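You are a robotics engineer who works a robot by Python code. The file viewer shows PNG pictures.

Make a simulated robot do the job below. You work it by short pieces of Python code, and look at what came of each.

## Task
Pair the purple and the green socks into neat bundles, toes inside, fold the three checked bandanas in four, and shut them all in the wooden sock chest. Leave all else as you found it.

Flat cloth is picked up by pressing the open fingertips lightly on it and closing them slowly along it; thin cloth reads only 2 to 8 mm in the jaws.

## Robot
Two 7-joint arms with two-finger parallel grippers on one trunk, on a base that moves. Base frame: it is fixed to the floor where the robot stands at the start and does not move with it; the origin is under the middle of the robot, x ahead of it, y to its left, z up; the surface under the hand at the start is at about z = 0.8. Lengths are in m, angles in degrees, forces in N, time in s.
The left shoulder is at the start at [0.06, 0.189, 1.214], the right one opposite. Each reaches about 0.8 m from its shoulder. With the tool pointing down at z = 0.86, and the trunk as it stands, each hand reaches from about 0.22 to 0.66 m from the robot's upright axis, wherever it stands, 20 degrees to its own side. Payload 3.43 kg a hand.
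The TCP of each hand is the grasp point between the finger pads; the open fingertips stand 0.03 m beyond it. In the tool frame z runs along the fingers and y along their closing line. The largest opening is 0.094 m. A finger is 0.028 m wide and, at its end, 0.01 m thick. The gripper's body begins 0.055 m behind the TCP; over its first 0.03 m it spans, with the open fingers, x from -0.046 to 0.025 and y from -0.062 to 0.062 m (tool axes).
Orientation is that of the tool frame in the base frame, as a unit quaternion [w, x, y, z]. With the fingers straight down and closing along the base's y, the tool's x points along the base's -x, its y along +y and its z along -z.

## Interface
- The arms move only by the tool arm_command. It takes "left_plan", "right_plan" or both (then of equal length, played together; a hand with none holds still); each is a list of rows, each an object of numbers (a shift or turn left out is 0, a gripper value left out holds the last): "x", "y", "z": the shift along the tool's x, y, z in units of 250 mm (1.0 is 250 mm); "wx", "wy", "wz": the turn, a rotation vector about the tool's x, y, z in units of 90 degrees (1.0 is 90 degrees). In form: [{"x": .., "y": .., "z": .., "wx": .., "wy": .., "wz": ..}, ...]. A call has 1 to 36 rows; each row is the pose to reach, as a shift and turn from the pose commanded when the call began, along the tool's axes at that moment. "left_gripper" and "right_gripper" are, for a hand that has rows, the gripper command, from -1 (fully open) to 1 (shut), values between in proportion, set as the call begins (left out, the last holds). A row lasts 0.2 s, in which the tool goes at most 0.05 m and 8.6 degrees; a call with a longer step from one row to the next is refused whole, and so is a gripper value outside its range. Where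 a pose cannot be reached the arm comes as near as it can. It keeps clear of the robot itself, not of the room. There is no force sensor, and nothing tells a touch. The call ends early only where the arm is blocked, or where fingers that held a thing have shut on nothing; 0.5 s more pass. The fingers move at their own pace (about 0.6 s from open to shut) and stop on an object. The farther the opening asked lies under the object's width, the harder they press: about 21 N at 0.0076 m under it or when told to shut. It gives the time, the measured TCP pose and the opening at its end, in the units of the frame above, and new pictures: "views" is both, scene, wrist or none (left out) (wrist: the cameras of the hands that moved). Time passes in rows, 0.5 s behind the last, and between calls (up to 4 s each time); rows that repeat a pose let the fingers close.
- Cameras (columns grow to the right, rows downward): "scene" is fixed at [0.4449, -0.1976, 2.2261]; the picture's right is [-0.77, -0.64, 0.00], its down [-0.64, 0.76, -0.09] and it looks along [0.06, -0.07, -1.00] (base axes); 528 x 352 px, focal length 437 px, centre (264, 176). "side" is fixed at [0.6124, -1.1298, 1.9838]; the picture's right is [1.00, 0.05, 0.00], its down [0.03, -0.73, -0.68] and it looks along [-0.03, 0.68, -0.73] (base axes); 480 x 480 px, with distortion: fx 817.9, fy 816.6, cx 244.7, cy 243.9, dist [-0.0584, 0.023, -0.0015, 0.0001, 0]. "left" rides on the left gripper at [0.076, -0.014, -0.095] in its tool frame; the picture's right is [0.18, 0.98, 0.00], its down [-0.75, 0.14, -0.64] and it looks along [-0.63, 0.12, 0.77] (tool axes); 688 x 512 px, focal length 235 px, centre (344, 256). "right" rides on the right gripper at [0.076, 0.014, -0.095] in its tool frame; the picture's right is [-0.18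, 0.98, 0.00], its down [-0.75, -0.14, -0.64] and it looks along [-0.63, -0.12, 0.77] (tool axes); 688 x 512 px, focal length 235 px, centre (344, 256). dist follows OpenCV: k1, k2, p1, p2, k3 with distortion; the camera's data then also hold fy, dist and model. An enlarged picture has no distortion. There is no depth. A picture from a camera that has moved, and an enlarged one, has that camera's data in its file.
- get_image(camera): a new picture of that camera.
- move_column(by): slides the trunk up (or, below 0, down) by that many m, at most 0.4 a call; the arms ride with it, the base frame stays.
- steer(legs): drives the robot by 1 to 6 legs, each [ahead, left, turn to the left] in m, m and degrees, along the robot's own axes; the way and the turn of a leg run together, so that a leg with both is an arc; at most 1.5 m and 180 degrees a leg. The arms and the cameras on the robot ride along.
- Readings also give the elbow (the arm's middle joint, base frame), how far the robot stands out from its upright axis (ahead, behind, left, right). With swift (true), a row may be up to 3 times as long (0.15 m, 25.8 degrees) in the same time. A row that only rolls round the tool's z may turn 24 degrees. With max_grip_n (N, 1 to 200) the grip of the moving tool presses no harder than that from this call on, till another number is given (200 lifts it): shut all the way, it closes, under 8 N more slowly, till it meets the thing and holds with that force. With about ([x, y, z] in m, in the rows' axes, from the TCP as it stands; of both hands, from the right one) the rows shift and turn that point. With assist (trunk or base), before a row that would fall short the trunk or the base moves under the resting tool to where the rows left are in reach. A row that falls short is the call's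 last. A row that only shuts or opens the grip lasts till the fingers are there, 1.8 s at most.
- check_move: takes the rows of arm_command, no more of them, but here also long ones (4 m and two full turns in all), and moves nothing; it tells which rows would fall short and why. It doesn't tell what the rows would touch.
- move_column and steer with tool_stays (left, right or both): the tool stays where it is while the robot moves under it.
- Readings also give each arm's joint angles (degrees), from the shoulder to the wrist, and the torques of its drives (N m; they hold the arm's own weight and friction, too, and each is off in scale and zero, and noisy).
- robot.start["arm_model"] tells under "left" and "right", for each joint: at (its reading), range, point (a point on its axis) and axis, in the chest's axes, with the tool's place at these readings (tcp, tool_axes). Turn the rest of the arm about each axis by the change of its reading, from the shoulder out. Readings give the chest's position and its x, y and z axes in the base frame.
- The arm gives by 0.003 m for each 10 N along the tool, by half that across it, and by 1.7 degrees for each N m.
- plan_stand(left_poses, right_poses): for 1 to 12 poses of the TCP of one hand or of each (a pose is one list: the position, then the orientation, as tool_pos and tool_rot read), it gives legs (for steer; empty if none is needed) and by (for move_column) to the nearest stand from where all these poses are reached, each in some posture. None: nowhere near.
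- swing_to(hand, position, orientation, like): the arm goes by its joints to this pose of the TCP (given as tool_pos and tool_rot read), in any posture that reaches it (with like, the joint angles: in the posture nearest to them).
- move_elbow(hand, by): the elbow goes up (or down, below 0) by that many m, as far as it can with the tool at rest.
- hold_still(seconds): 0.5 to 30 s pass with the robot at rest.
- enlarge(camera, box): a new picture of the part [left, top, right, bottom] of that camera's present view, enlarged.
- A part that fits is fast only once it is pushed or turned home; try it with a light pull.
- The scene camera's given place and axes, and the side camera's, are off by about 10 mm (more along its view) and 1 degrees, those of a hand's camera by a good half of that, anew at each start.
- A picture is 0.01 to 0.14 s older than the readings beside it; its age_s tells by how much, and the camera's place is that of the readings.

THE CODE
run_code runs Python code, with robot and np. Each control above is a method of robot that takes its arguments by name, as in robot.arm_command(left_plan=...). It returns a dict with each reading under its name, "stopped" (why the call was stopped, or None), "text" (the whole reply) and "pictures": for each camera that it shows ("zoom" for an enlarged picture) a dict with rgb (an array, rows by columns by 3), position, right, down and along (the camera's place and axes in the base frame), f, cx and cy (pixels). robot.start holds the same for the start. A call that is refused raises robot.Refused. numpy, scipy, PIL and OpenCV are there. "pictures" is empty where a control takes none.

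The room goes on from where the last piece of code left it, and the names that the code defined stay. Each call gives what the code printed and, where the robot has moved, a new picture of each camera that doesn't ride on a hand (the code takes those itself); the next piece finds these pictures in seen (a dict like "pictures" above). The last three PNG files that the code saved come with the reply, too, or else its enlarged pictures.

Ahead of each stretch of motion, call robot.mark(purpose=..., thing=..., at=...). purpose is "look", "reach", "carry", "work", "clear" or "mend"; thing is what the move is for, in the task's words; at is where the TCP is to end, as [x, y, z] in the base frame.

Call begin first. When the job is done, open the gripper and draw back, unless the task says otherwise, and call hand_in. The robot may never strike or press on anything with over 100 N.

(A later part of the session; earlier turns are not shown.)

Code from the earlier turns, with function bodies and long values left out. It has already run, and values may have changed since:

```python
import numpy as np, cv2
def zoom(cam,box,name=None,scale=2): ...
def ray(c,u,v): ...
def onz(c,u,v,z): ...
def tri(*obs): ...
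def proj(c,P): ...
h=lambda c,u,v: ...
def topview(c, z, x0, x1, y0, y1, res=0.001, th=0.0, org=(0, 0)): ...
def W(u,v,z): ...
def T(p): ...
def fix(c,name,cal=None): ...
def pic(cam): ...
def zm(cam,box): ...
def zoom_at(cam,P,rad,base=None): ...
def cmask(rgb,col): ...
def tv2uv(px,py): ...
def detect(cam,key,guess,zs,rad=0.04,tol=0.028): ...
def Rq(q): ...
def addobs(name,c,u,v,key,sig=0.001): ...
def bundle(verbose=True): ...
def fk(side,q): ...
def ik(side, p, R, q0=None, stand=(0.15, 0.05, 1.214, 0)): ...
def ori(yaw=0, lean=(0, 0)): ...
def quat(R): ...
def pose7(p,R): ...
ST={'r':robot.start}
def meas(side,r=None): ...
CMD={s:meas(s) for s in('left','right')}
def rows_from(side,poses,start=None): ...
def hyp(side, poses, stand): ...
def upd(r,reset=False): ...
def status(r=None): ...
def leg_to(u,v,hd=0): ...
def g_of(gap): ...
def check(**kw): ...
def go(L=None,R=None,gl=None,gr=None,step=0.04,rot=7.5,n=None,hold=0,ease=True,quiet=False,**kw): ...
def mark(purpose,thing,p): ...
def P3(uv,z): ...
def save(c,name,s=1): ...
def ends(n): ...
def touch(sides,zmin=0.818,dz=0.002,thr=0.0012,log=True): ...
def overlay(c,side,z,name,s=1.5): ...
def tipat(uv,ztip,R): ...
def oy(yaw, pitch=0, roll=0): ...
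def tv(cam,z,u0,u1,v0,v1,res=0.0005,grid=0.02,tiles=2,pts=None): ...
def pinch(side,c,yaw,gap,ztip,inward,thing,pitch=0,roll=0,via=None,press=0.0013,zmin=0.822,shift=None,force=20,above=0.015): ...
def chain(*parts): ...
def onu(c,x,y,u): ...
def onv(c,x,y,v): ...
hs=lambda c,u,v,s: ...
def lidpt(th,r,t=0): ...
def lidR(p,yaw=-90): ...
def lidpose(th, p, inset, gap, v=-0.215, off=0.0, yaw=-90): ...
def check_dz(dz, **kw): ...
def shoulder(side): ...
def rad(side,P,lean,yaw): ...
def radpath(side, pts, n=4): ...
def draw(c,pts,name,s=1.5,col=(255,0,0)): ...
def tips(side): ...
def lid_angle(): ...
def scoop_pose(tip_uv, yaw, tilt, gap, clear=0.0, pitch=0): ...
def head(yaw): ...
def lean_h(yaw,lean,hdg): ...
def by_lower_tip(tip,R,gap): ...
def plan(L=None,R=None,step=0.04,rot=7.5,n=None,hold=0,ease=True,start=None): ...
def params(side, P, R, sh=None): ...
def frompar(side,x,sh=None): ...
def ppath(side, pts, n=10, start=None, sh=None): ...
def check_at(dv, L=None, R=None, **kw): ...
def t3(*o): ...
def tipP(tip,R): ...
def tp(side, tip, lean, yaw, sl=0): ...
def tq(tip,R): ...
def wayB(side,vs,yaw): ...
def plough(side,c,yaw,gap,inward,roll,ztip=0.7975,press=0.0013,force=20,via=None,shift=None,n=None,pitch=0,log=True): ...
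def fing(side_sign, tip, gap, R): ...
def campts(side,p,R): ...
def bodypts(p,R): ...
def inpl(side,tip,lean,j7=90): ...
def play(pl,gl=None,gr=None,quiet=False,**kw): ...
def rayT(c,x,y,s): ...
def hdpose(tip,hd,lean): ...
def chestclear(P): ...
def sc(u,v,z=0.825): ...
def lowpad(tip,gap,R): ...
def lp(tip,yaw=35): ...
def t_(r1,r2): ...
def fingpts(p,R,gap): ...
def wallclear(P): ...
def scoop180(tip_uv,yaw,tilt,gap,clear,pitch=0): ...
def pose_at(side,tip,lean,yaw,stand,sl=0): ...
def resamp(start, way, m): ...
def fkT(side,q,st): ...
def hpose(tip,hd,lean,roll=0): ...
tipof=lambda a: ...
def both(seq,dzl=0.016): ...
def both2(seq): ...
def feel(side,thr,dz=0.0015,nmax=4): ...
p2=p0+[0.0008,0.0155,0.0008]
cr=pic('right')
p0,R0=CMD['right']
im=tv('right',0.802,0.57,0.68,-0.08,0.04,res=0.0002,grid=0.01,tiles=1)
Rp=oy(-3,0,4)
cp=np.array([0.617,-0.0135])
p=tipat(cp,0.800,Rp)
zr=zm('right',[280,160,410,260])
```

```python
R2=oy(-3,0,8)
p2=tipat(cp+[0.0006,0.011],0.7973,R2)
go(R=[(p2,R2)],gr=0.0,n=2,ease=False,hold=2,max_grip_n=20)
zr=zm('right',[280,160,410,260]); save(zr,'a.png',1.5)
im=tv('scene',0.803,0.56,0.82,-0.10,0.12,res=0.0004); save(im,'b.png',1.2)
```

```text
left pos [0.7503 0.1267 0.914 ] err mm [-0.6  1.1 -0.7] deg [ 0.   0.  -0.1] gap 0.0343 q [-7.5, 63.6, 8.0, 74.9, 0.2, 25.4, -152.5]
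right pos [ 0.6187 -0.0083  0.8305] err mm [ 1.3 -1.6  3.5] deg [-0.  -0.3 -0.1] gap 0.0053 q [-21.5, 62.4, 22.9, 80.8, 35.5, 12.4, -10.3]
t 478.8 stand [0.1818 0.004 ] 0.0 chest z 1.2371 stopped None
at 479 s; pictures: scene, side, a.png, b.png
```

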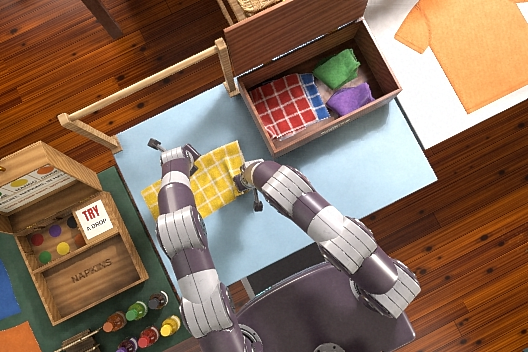

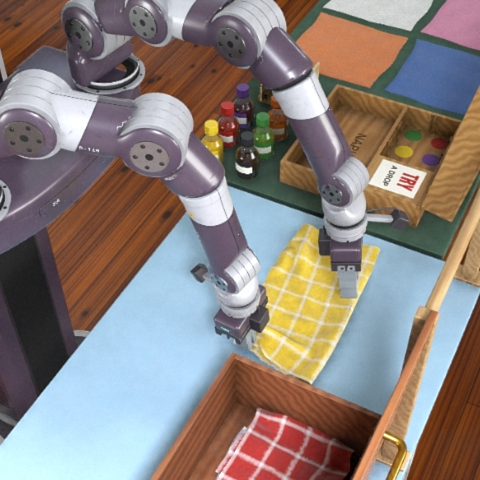

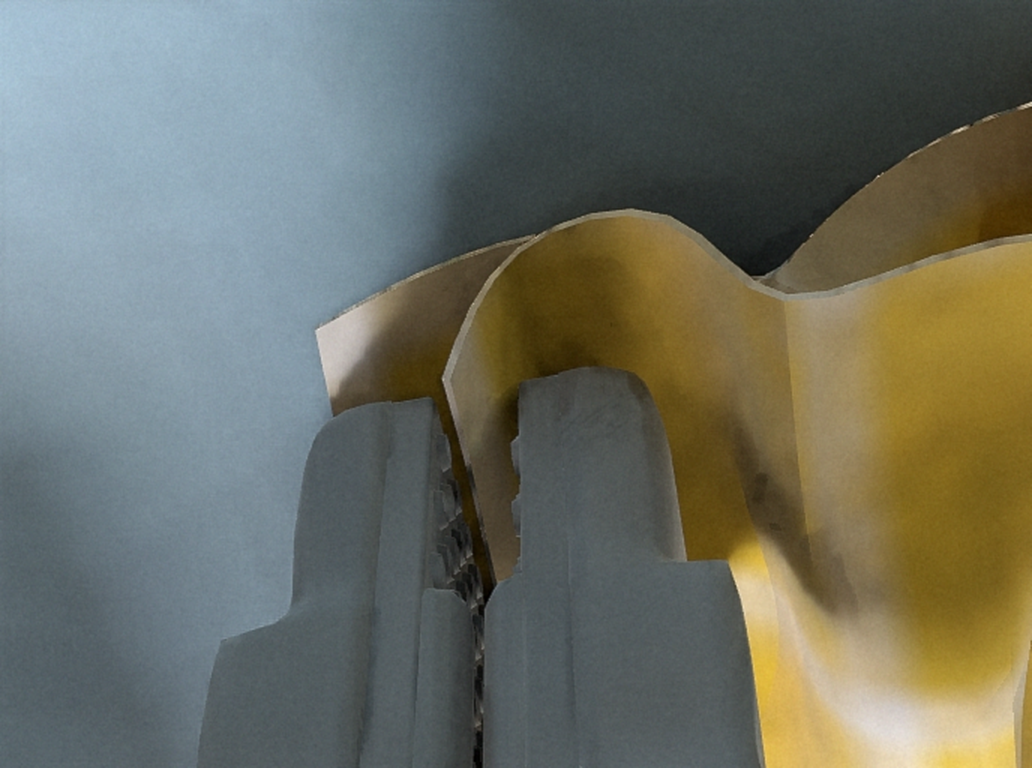

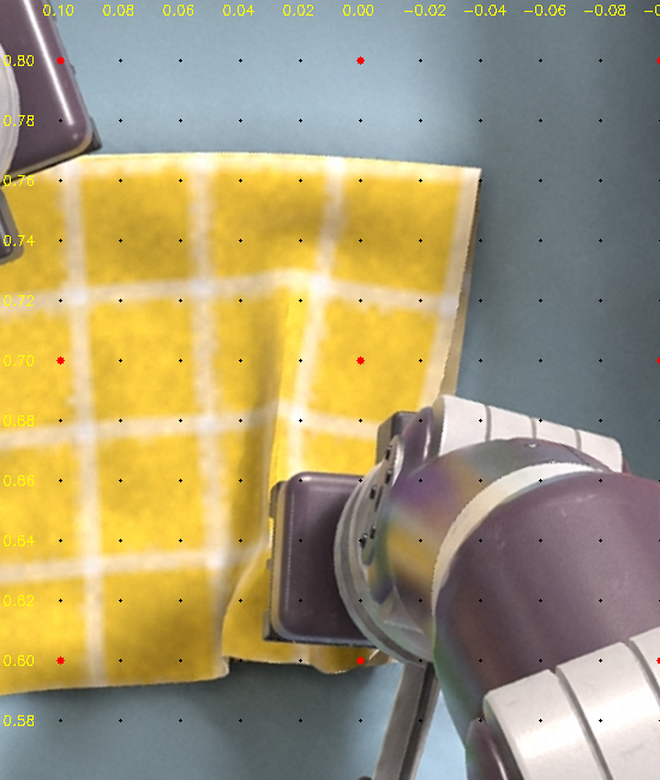

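```python
R2=oy(-3,0,2)
p2=tipat(cp+[0.0,0.002],0.820,R2)
mark('work','yellow bandana',p2)
go(R=[(p2,R2)],n=2,ease=False)
zr=zm('right',[280,140,410,240]); save(zr,'a.png',1.5)
cd=pic('side');q=proj(cd,W(0.63,-0.01,0.81))
zs=zm('side',[q[0]-28,q[1]-28,q[0]+28,q[1]+28]); save(zs,'b.png',1.6)
```

```text
left pos [0.7503 0.1267 0.9141] err mm [-0.6  1.1 -0.6] deg [ 0.   0.  -0.1] gap 0.0343 q [-7.5, 63.5, 8.0, 75.0, 0.2, 25.3, -152.5]
right pos [ 0.6176 -0.0139  0.8517] err mm [ 0.7 -1.4  1.7] deg [ 0.  -0.1  0.1] gap 0.0017 q [-23.5, 63.8, 12.7, 88.9, 7.4, 13.6, 19.0]
t 479.8 stand [0.1818 0.004 ] 0.0 chest z 1.237 stopped None
at 480 s; pictures: scene, side, a.png, b.png
```

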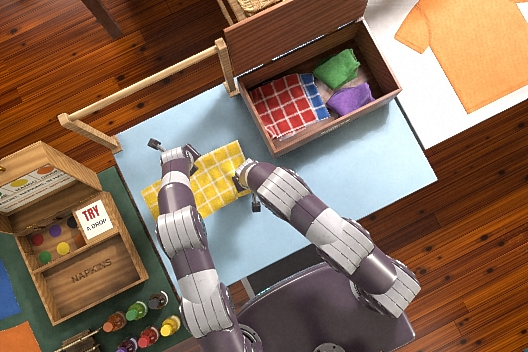

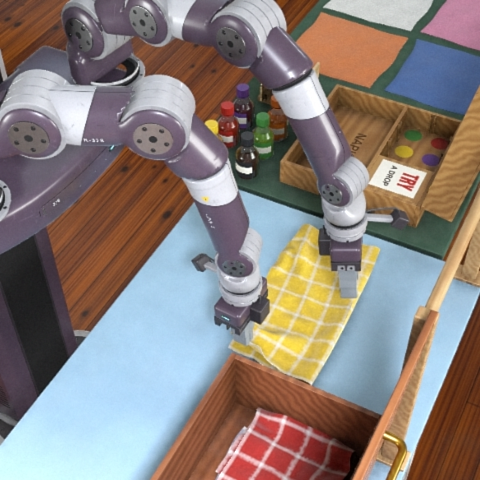

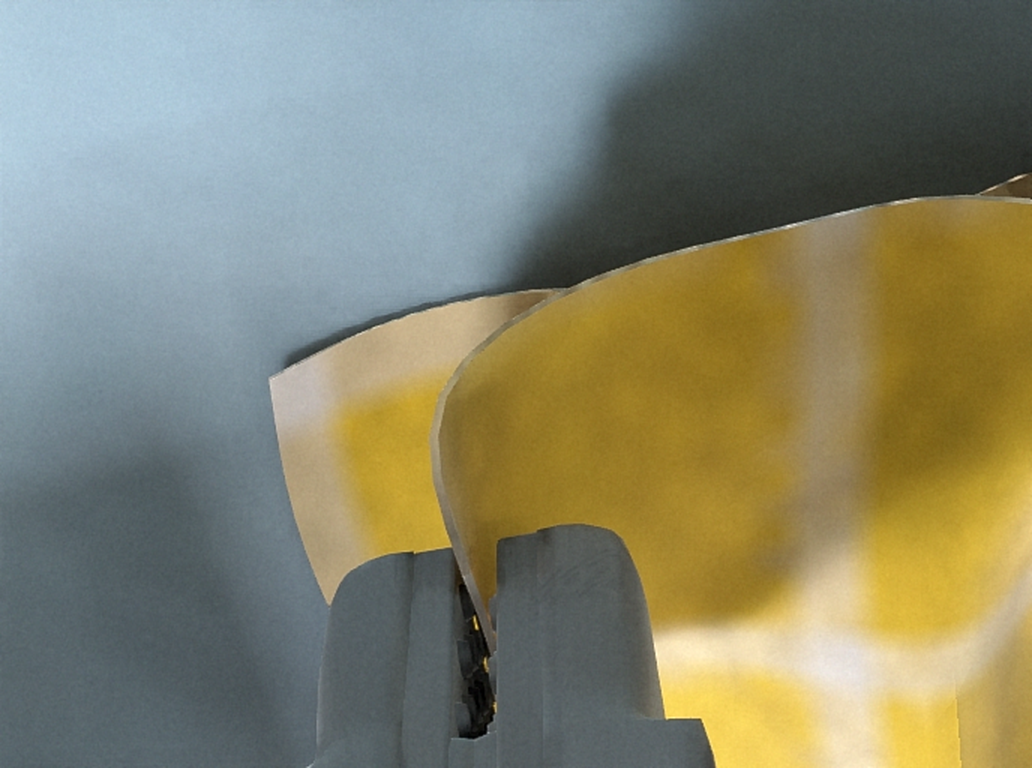

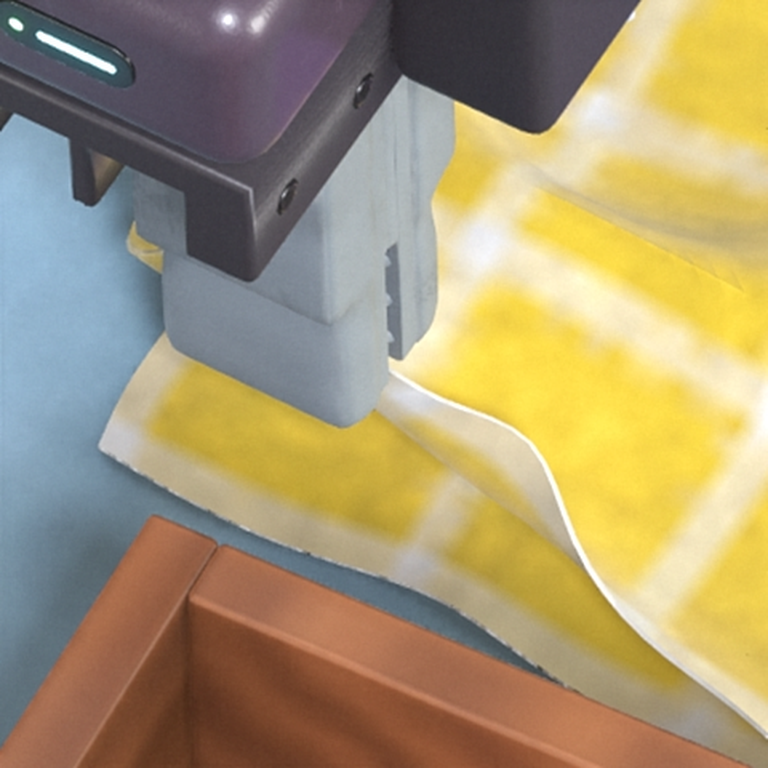

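```python
zr=zm('right',[290,120,500,260]); save(zr,'a.png',1.6)
im=tv('right',0.801,0.57,0.68,-0.06,0.10,res=0.0002,grid=0.01,tiles=1); save(im,'b.png',1.2)
cl=pic('left');q=proj(cl,W(0.70,-0.01,0.81));print(q)
```

```text
[415.8737 276.667 ]
at 480 s; pictures: a.png, b.png
```

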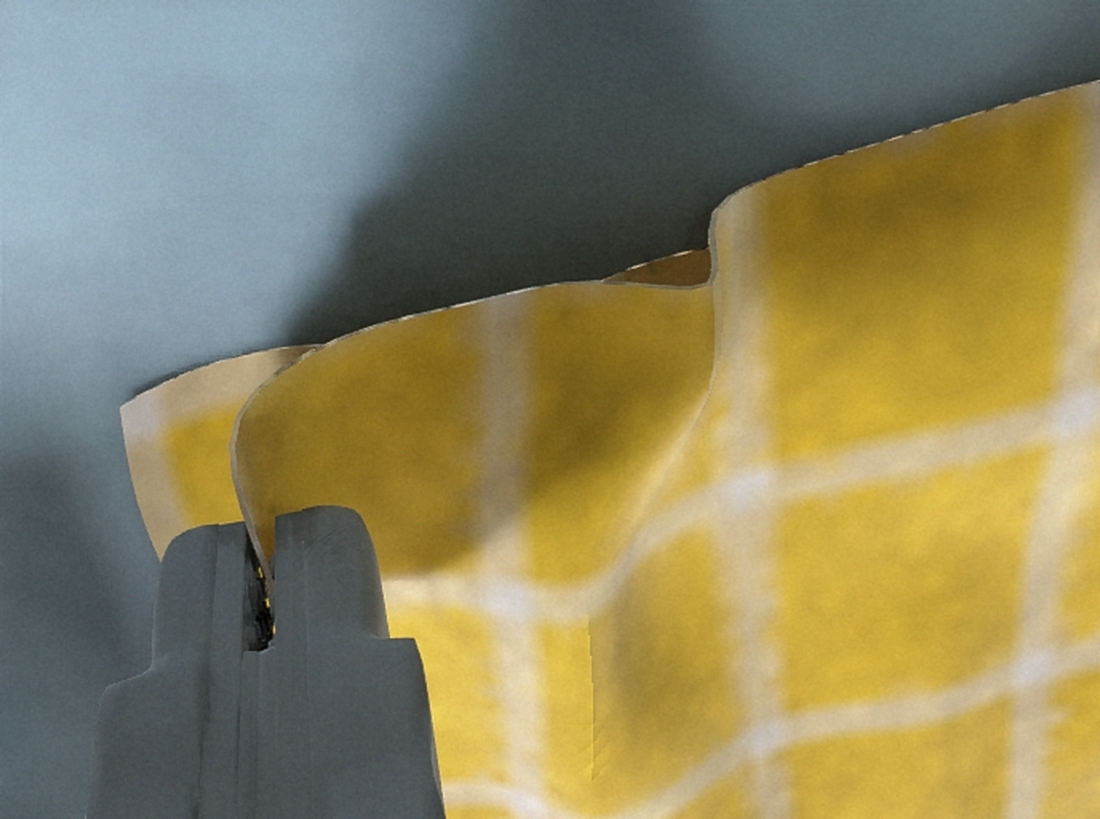

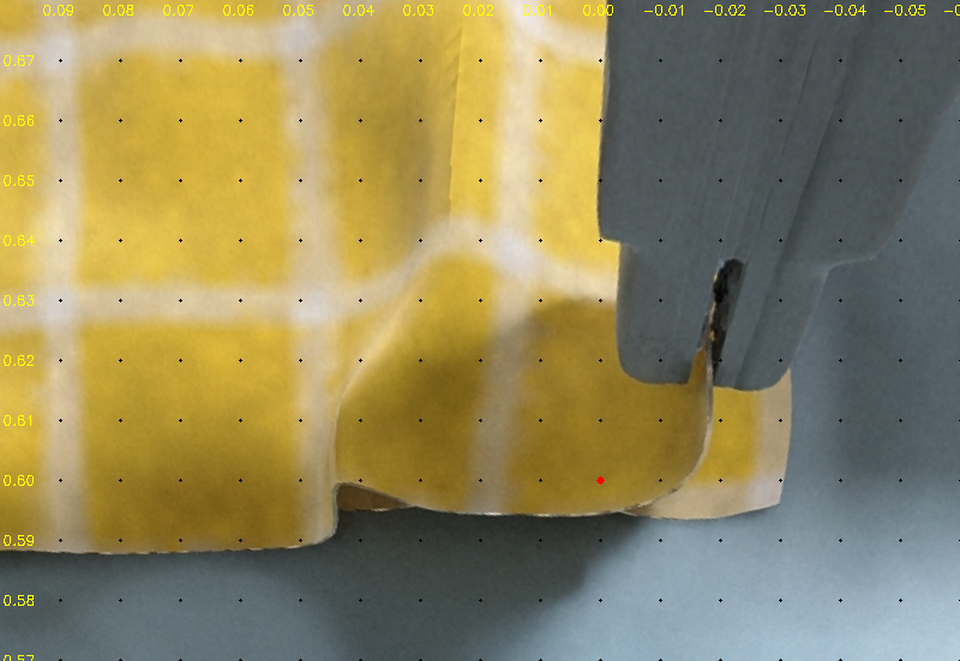

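```python
Rp=oy(-3,0,1.5); cp=np.array([0.615,0.006])
mark('mend','yellow bandana',tipat(cp,0.80,Rp))
go(R=[(tipat((0.617,-0.014),0.810,Rp),Rp)],n=1,quiet=True)
play({'right':[(tipat((0.617,-0.014),0.811,Rp),Rp),(tipat((0.616,-0.006),0.819,Rp),Rp),(tipat(cp,0.819,Rp),Rp)]},gr=0.056,quiet=True)
zr=zm('right',[260,140,450,280]); save(zr,'a.png',1.5)
im=tv('right',0.801,0.57,0.68,-0.06,0.10,res=0.0002,grid=0.01,tiles=1); save(im,'b.png',1.2)
print(np.array(tips('right')).round(4))
```

```text
[[ 0.6289 -0.0233  0.8201]
 [ 0.6316  0.0325  0.8215]
 [ 0.6009 -0.0219  0.8201]
 [ 0.6036  0.0339  0.8215]]
at 482 s; pictures: scene, side, a.png, b.png
```

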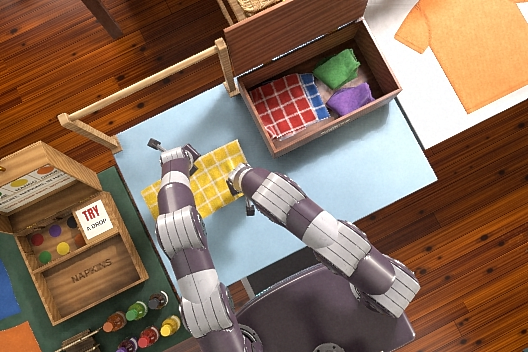

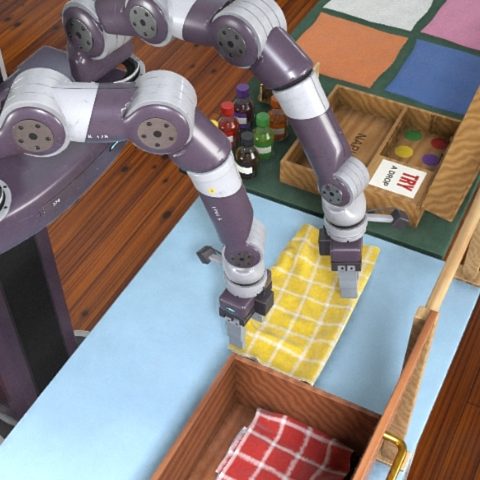

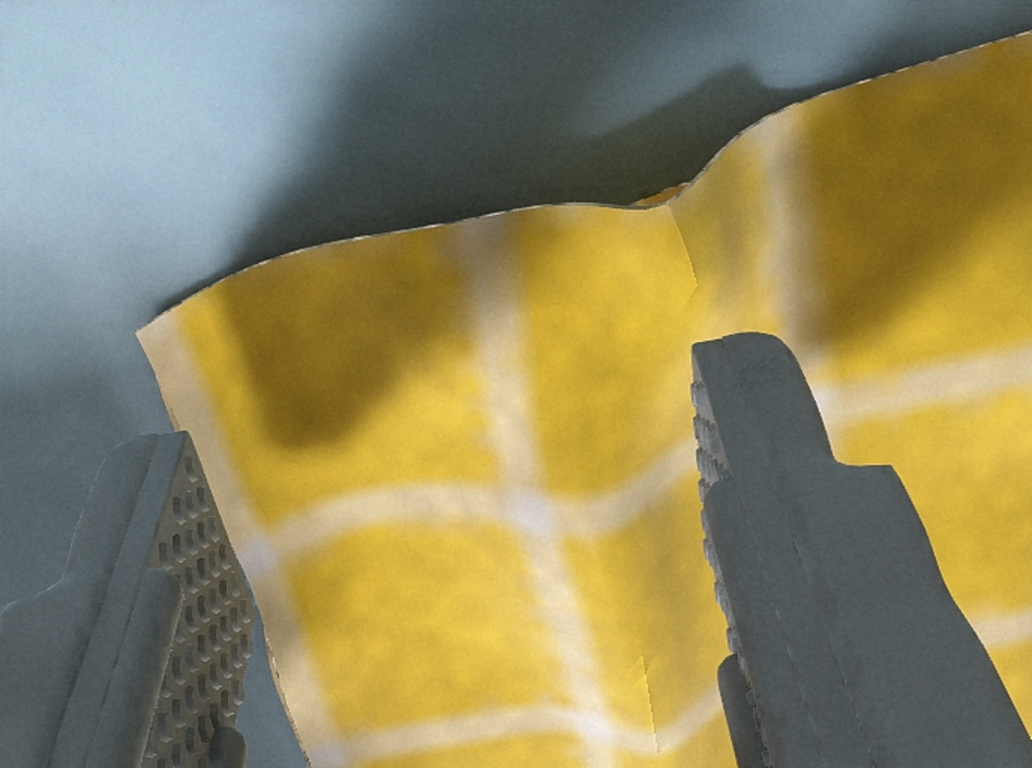

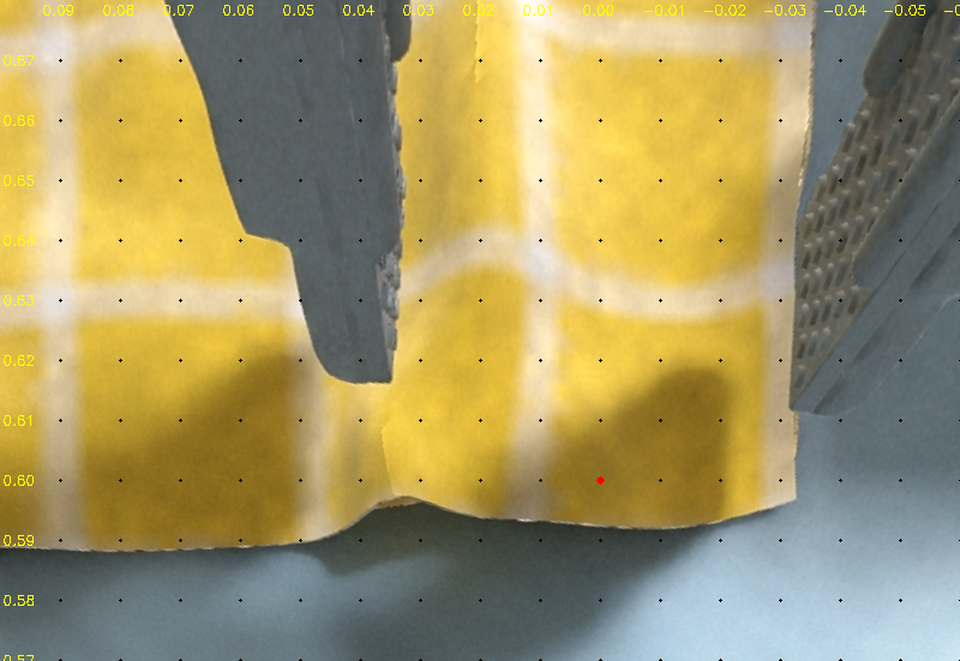

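```python
Rp=oy(-2,0,2); cp=np.array([0.615,-0.002])
p=tipat(cp,0.7992,Rp)
mark('mend','yellow bandana',p)
go(R=[(p+[0,0,0.012],Rp),(p,Rp)],gr=0.066,step=0.012,quiet=True)
feel('right',0.0028,dz=0.0012,nmax=3)
print(np.array(tips('right')).round(4),CMD['right'][0])
zr=zm('right',[260,140,450,280]); save(zr,'a.png',1.5)
```

```text
z 0.8305 err [ 0.6 -1.3  1.3] [-16.06, -8.46, -1.83]
z 0.8299 err [ 1.5 -0.9  1.9] [-15.83, -8.73, -2.1]
z 0.8297 err [ 1.4 -1.1  2.9] [-14.59, -8.02, -1.49]
[[ 0.6291 -0.0366  0.7987]
 [ 0.6319  0.0291  0.8009]
 [ 0.6012 -0.0354  0.7985]
 [ 0.6039  0.0303  0.8008]] [ 0.615  -0.003   0.8268]
at 484 s; pictures: scene, side, a.png
```

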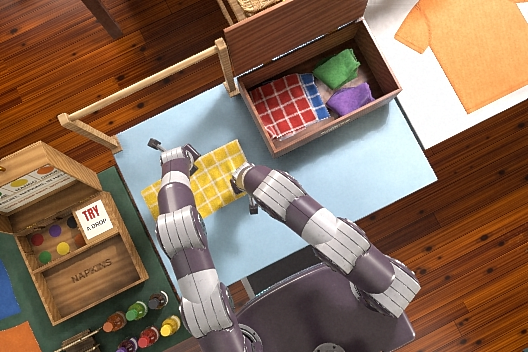

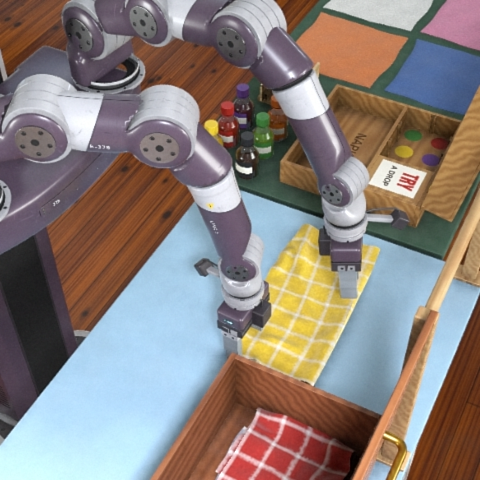

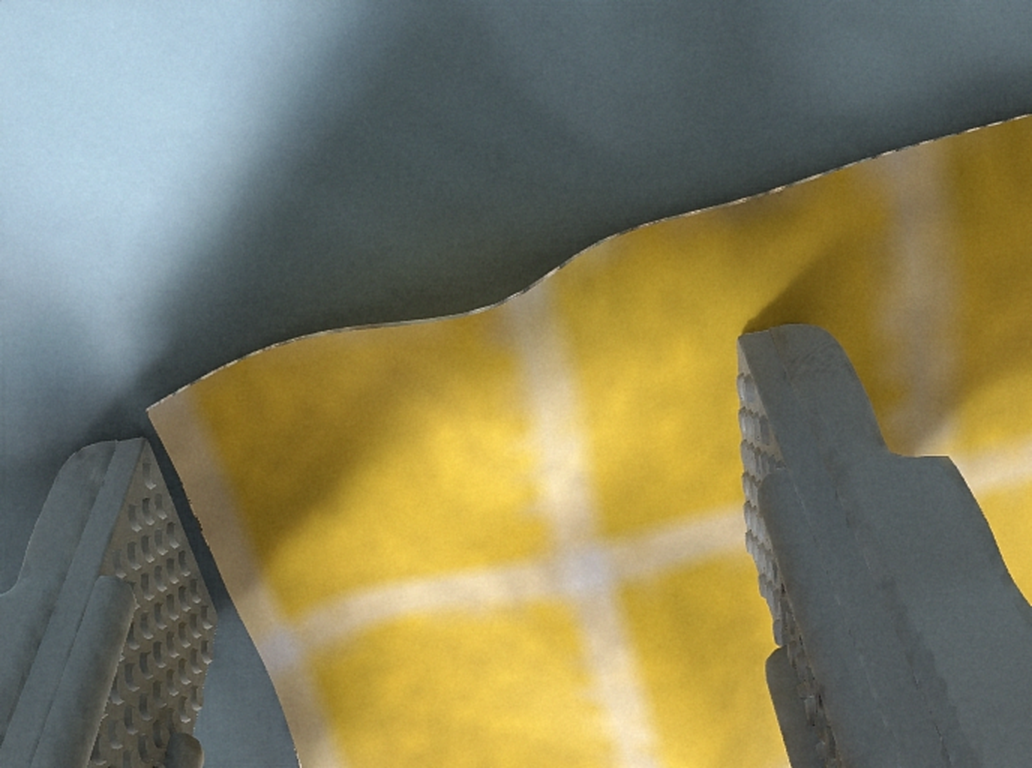

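```python
R2=oy(-2,0,4.5)
p2=tipat(cp+[0.001,0.025],0.7968,R2)
go(R=[(p2,R2)],gr=0.0,n=3,ease=False,hold=2,max_grip_n=20)
zr=zm('right',[270,150,430,270]); save(zr,'a.png',1.5)
```

```text
left pos [0.7504 0.1268 0.9139] err mm [-0.4  1.3 -0.8] deg [ 0.   0.  -0.1] gap 0.0343 q [-7.5, 63.6, 8.0, 74.9, 0.2, 25.4, -152.5]
right pos [0.617  0.0197 0.8297] err mm [ 1.  -0.9  3. ] deg [ 0.1 -0.2  0.1] gap 0.012 q [-26.7, 68.0, 13.3, 82.9, 16.4, 13.9, 12.4]
t 485.3 stand [0.1818 0.004 ] 0.0 chest z 1.2371 stopped None
at 485 s; pictures: scene, side, a.png
```

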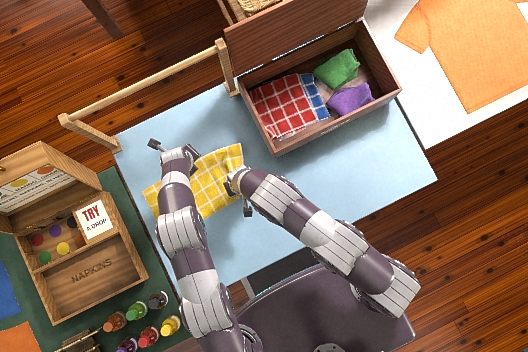

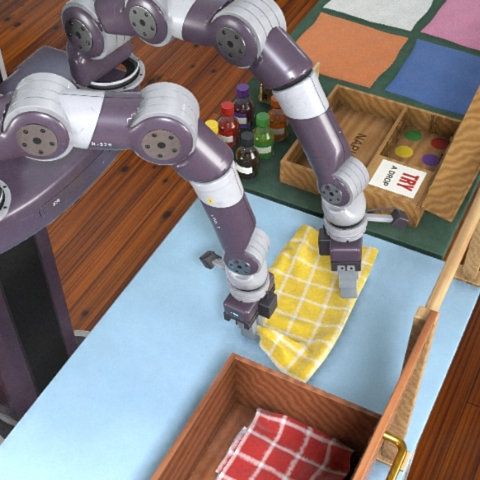

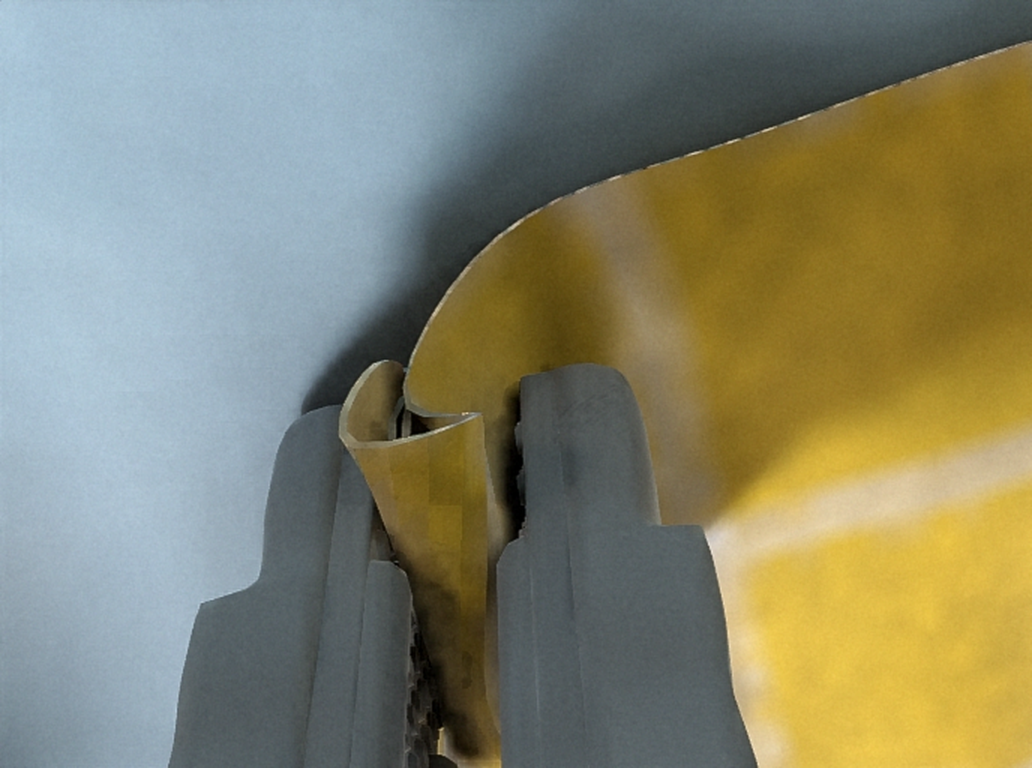

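```python
Rw=ppath('right',[tp('right',(0.614,0.014,0.818),2,-2),tp('right',(0.612,0.006,0.828),28,0)])
t=check(R=Rw); assert 'short' not in t
mark('work','yellow bandana',Rw[-1][0])
go(R=Rw,step=0.025)
zr=zm('right',[260,130,450,280]); save(zr,'a.png',1.5)
im=tv('scene',0.803,0.56,0.82,-0.10,0.14,res=0.0004); save(im,'b.png',1.2)
cd=pic('side');q=proj(cd,W(0.69,0.0,0.81))
zs=zm('side',[q[0]-50,q[1]-45,q[0]+50,q[1]+45]); save(zs,'c.png',2)
```

```text
6 rows: every row is in reach
left pos [0.7505 0.1267 0.914 ] err mm [-0.4  1.1 -0.7] deg [ 0.   0.  -0.1] gap 0.0343 q [-7.5, 63.6, 8.0, 74.9, 0.2, 25.4, -152.5]
right pos [ 0.6001 -0.0015  0.8558] err mm [ 0.7 -1.2  1.3] deg [ 0.   0.1 -0.2] gap 0.0062 q [-27.0, 56.4, 26.2, 102.5, 0.1, -33.1, 26.8]
t 487.1 stand [0.1818 0.004 ] 0.0 chest z 1.2371 stopped None
at 489 s; pictures: scene, side, a.png, b.png, c.png
```

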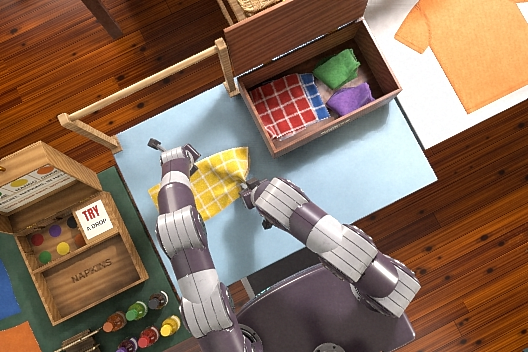

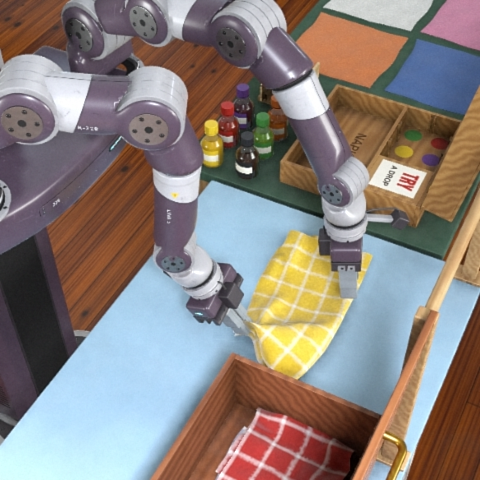

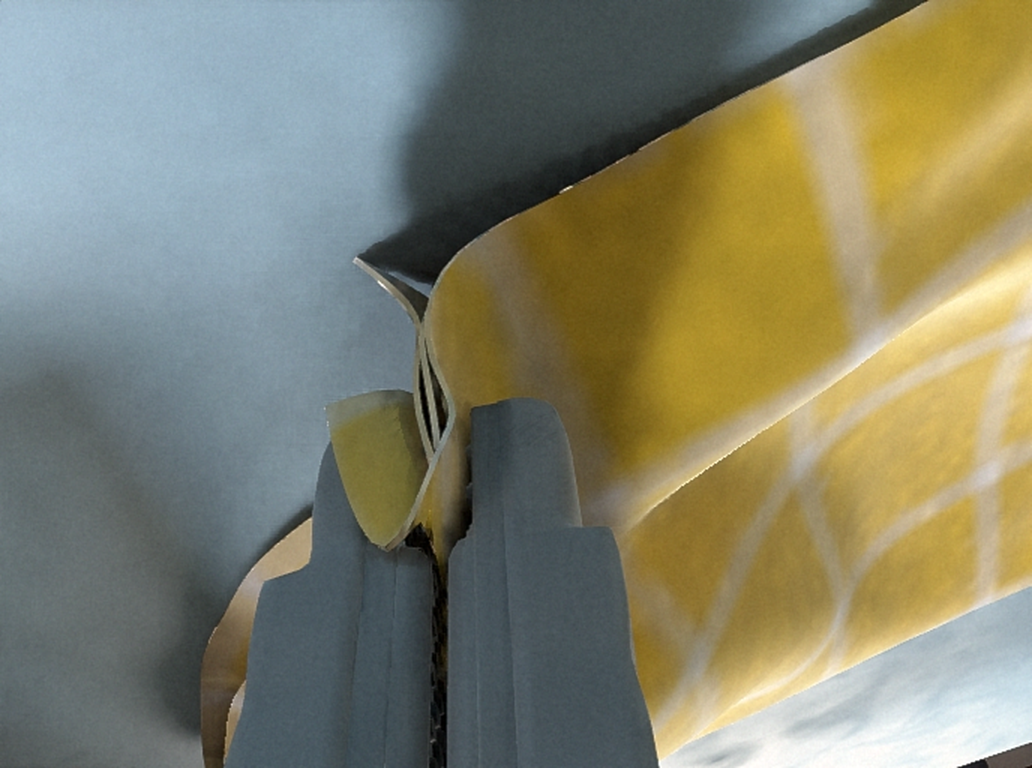

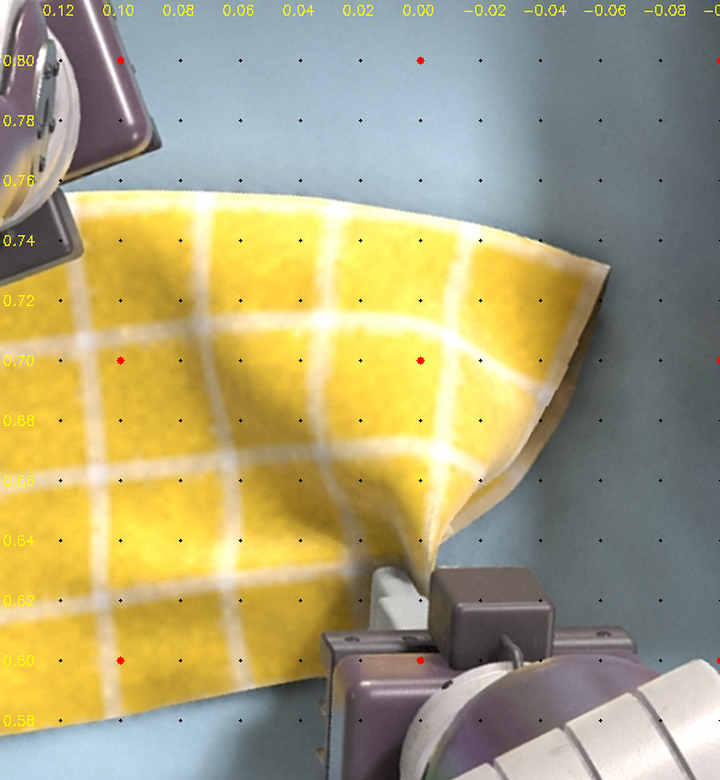

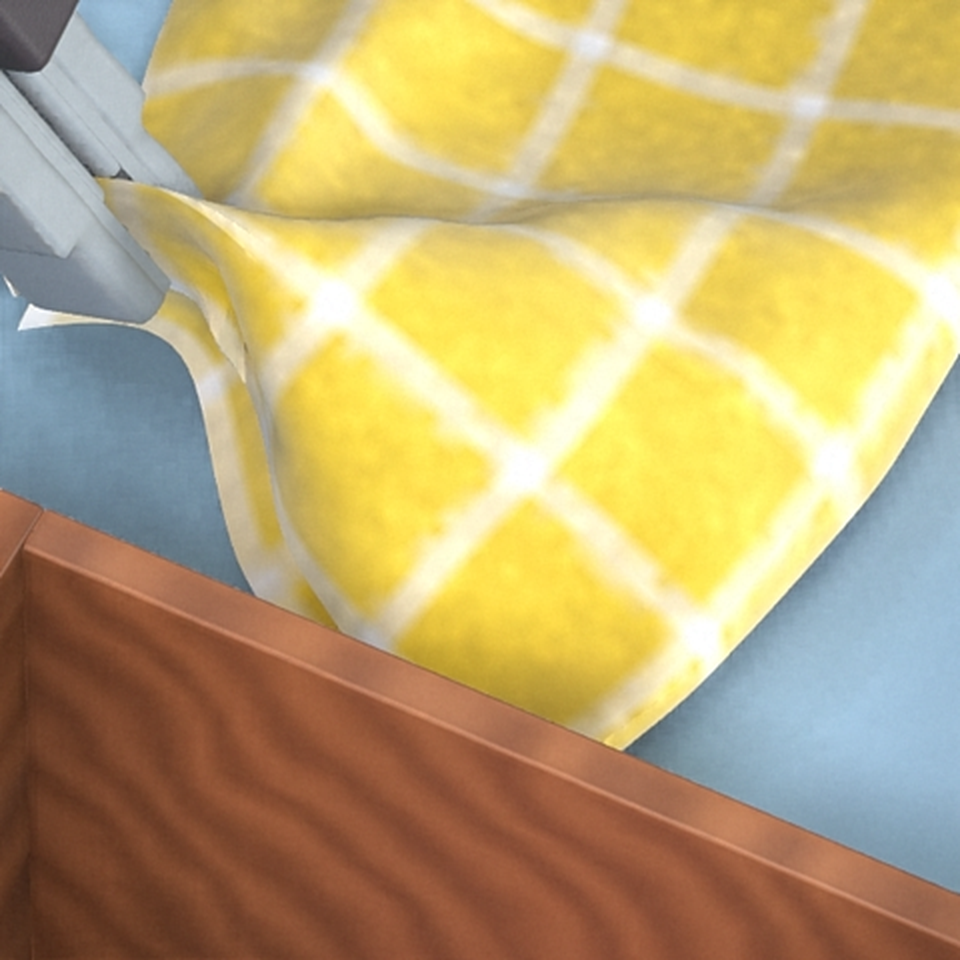

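```python
nL=np.array([0.961,-0.276]); crease=np.array([0.738,-0.041]); cL=crease-0.016*nL
RL=oy(-106,0,0)
Lw=[tq((0.742,0.05,0.875),oy(-130,0,0)@np.eye(3)),tq((cL[0],cL[1],0.845),RL)]
t=check(L=Lw+[tq((cL[0],cL[1],0.80),RL)])
p_,R_=tq((cL[0],cL[1],0.80),RL)
print(ik('left',p_,R_,ST['r']['left_joint angles'],stand=(0.182,0.004,1.237,0)),chestclear(bodypts(p_,R_)),chestclear(fingpts(p_,R_,0.048)))
```

```text
10 rows: every row is in reach
(array([-25.5039,  91.7106,  -2.5171,  45.6042,   0.003 ,  45.2867,
       -80.4968]), np.float64(2.778301997473539e-07)) 0.019108445926183396 0.052073919042745595
at 493 s; pictures: scene, side
```

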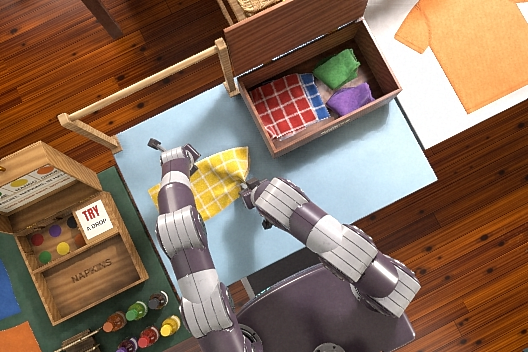

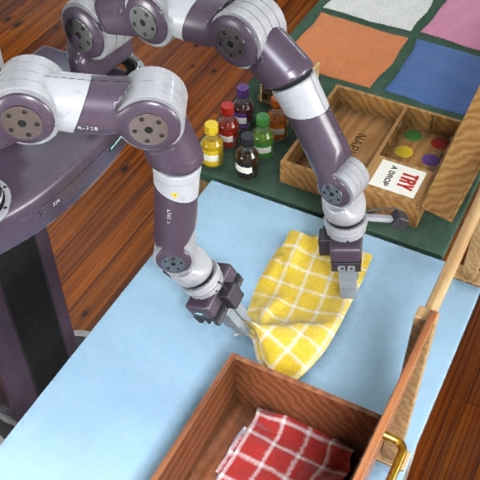

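```python
mark('reach','yellow bandana',tq((cL[0],cL[1],0.80),RL)[0])
go(L=Lw[:1]+[tq((cL[0],cL[1],0.838),RL)],gl=0.048)
cl=pic('left'); save(cl,'a.png',1.3)
zl=zm('left',[270,120,450,270]); save(zl,'b.png',1.4)
im=tv('left',0.805,0.66,0.79,-0.10,0.04,res=0.0002,grid=0.01,tiles=1); save(im,'c.png',1.2)
print(np.array(tips('left')).round(4))
```

```text
left pos [ 0.723  -0.0352  0.8672] err mm [ 0.4  1.4 -0.8] deg [0.  0.  0.1] gap 0.0484 q [-25.5, 75.3, 12.8, 46.3, -0.1, 45.5, -80.1]
right pos [ 0.6002 -0.002   0.8559] err mm [ 0.8 -1.7  1.4] deg [ 0.1 -0.2 -0.1] gap 0.0062 q [-27.1, 56.5, 22.8, 106.3, 0.2, -34.0, 26.7]
t 497.1 stand [0.1818 0.004 ] 0.0 chest z 1.2269 stopped None
[[ 0.6959 -0.042   0.8372]
 [ 0.7424 -0.0553  0.8372]
 [ 0.7036 -0.0151  0.8372]
 [ 0.7501 -0.0283  0.8372]]
at 499 s; pictures: scene, side, a.png, b.png, c.png
```

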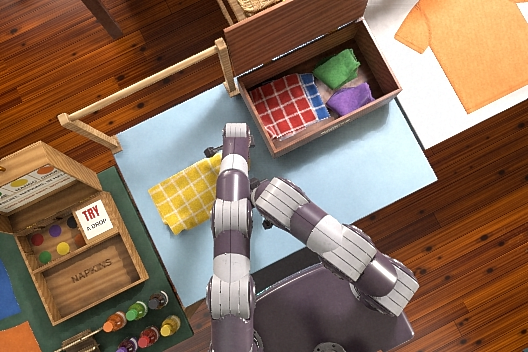

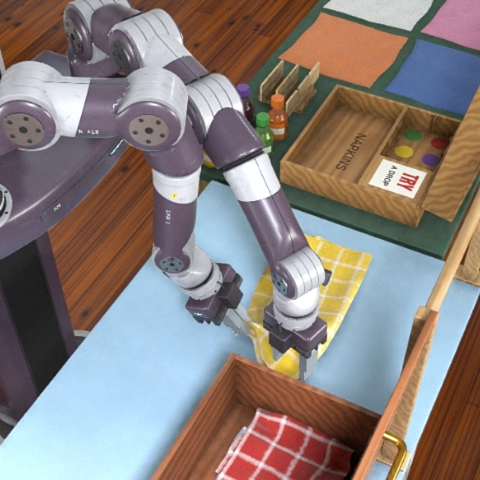

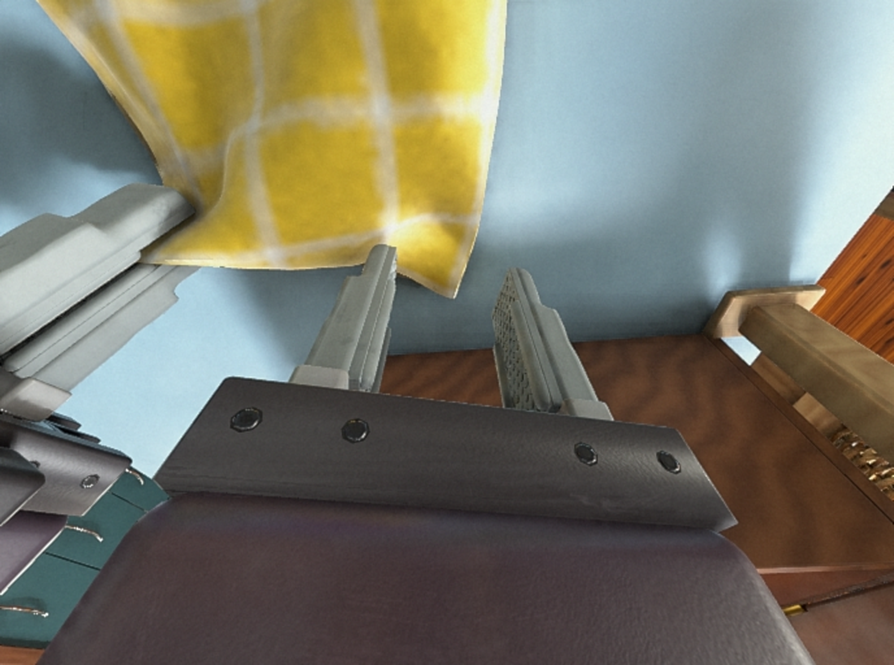

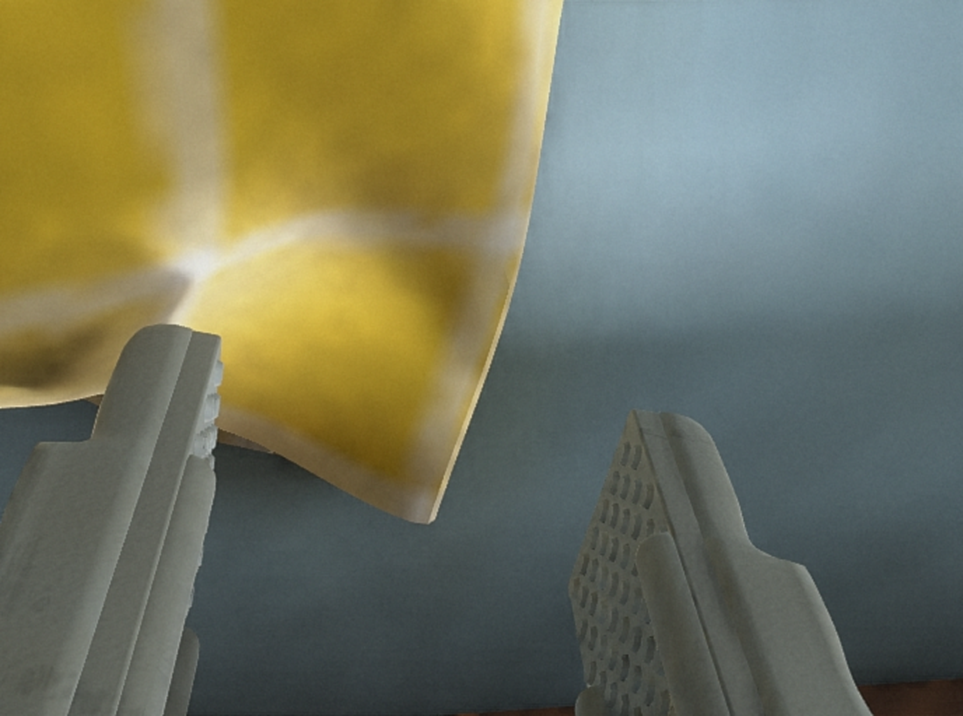

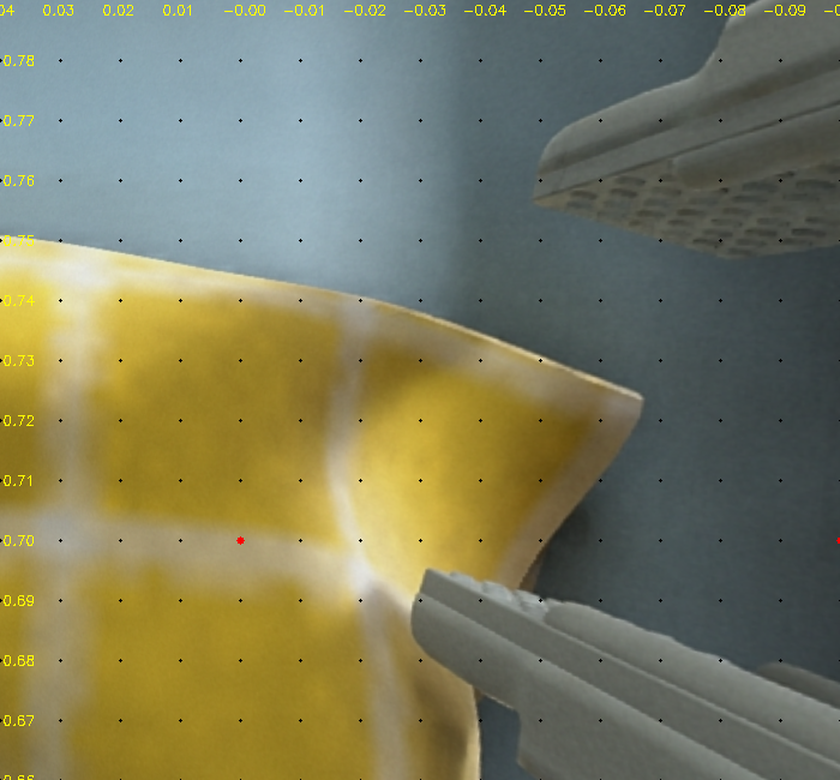

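```python
RL=oy(-109,0,0); nL=RL[:2,1]; cL=np.array([0.718,-0.040])
p=tipat(cL,0.8015,RL)
mark('reach','yellow bandana',p)
go(L=[(p,RL)],step=0.015,quiet=True)
feel('left',0.0006,dz=0.0013,nmax=4)
print(np.array(tips('left')).round(4),CMD['left'][0])
zl=zm('left',[270,140,450,270]); save(zl,'b.png',1.4)
```

```text
z 0.8305 err [-0.4  1.6 -1. ] [-17.24, -9.52, -3.88]
z 0.8297 err [-0.4  1.4 -0.5] [-16.78, -9.69, -4.09]
z 0.8289 err [-0.   1.7 -0. ] [-15.63, -9.36, -3.97]
z 0.8287 err [0.1 1.6 1.1] [-14.53, -8.29, -3.56]
[[ 0.6904 -0.0437  0.7988]
 [ 0.7364 -0.0594  0.7985]
 [ 0.6995 -0.0172  0.7989]
 [ 0.7454 -0.0329  0.7986]] [ 0.718  -0.04    0.8276]
at 502 s; pictures: scene, side, b.png
```

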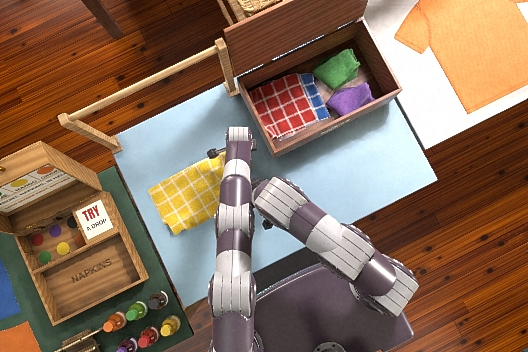

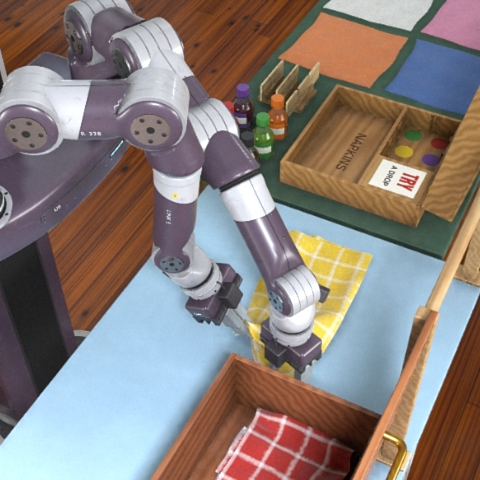

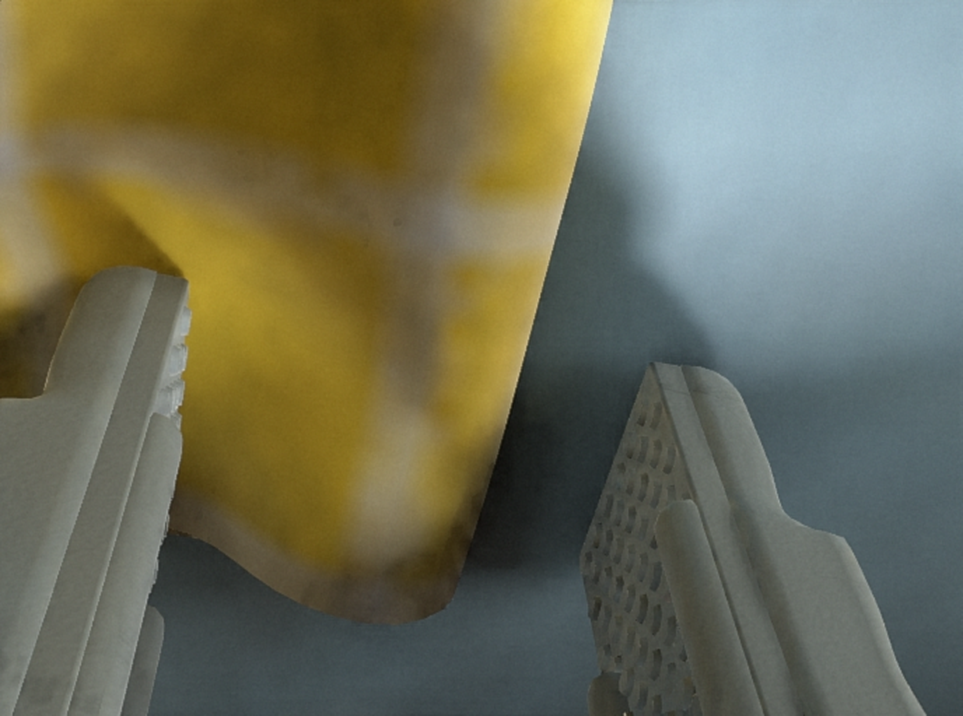

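```python
p0,R0=CMD['left']
p2=p0+np.r_[-0.016*nL,0.0008]
go(L=[(p2,R0)],gl=0.0,n=2,ease=False,hold=2,max_grip_n=20)
zl=zm('left',[270,140,450,270]); save(zl,'a.png',1.4)
cl=pic('left'); save(cl,'b.png',1.3)
```

```text
left pos [ 0.7028 -0.033   0.8292] err mm [-0.1  1.8  0.8] deg [-0.1  0.1  0.2] gap 0.0023 q [-26.2, 72.6, 27.7, 36.5, 0.1, 43.1, -82.5]
right pos [ 0.6008 -0.002   0.8556] err mm [ 1.4 -1.6  1.1] deg [ 0.2 -0.2 -0.1] gap 0.0062 q [-27.0, 58.4, 18.3, 109.4, 0.1, -34.4, 26.8]
t 505.2 stand [0.1818 0.004 ] 0.0 chest z 1.2233 stopped None
at 505 s; pictures: scene, side, a.png, b.png
```

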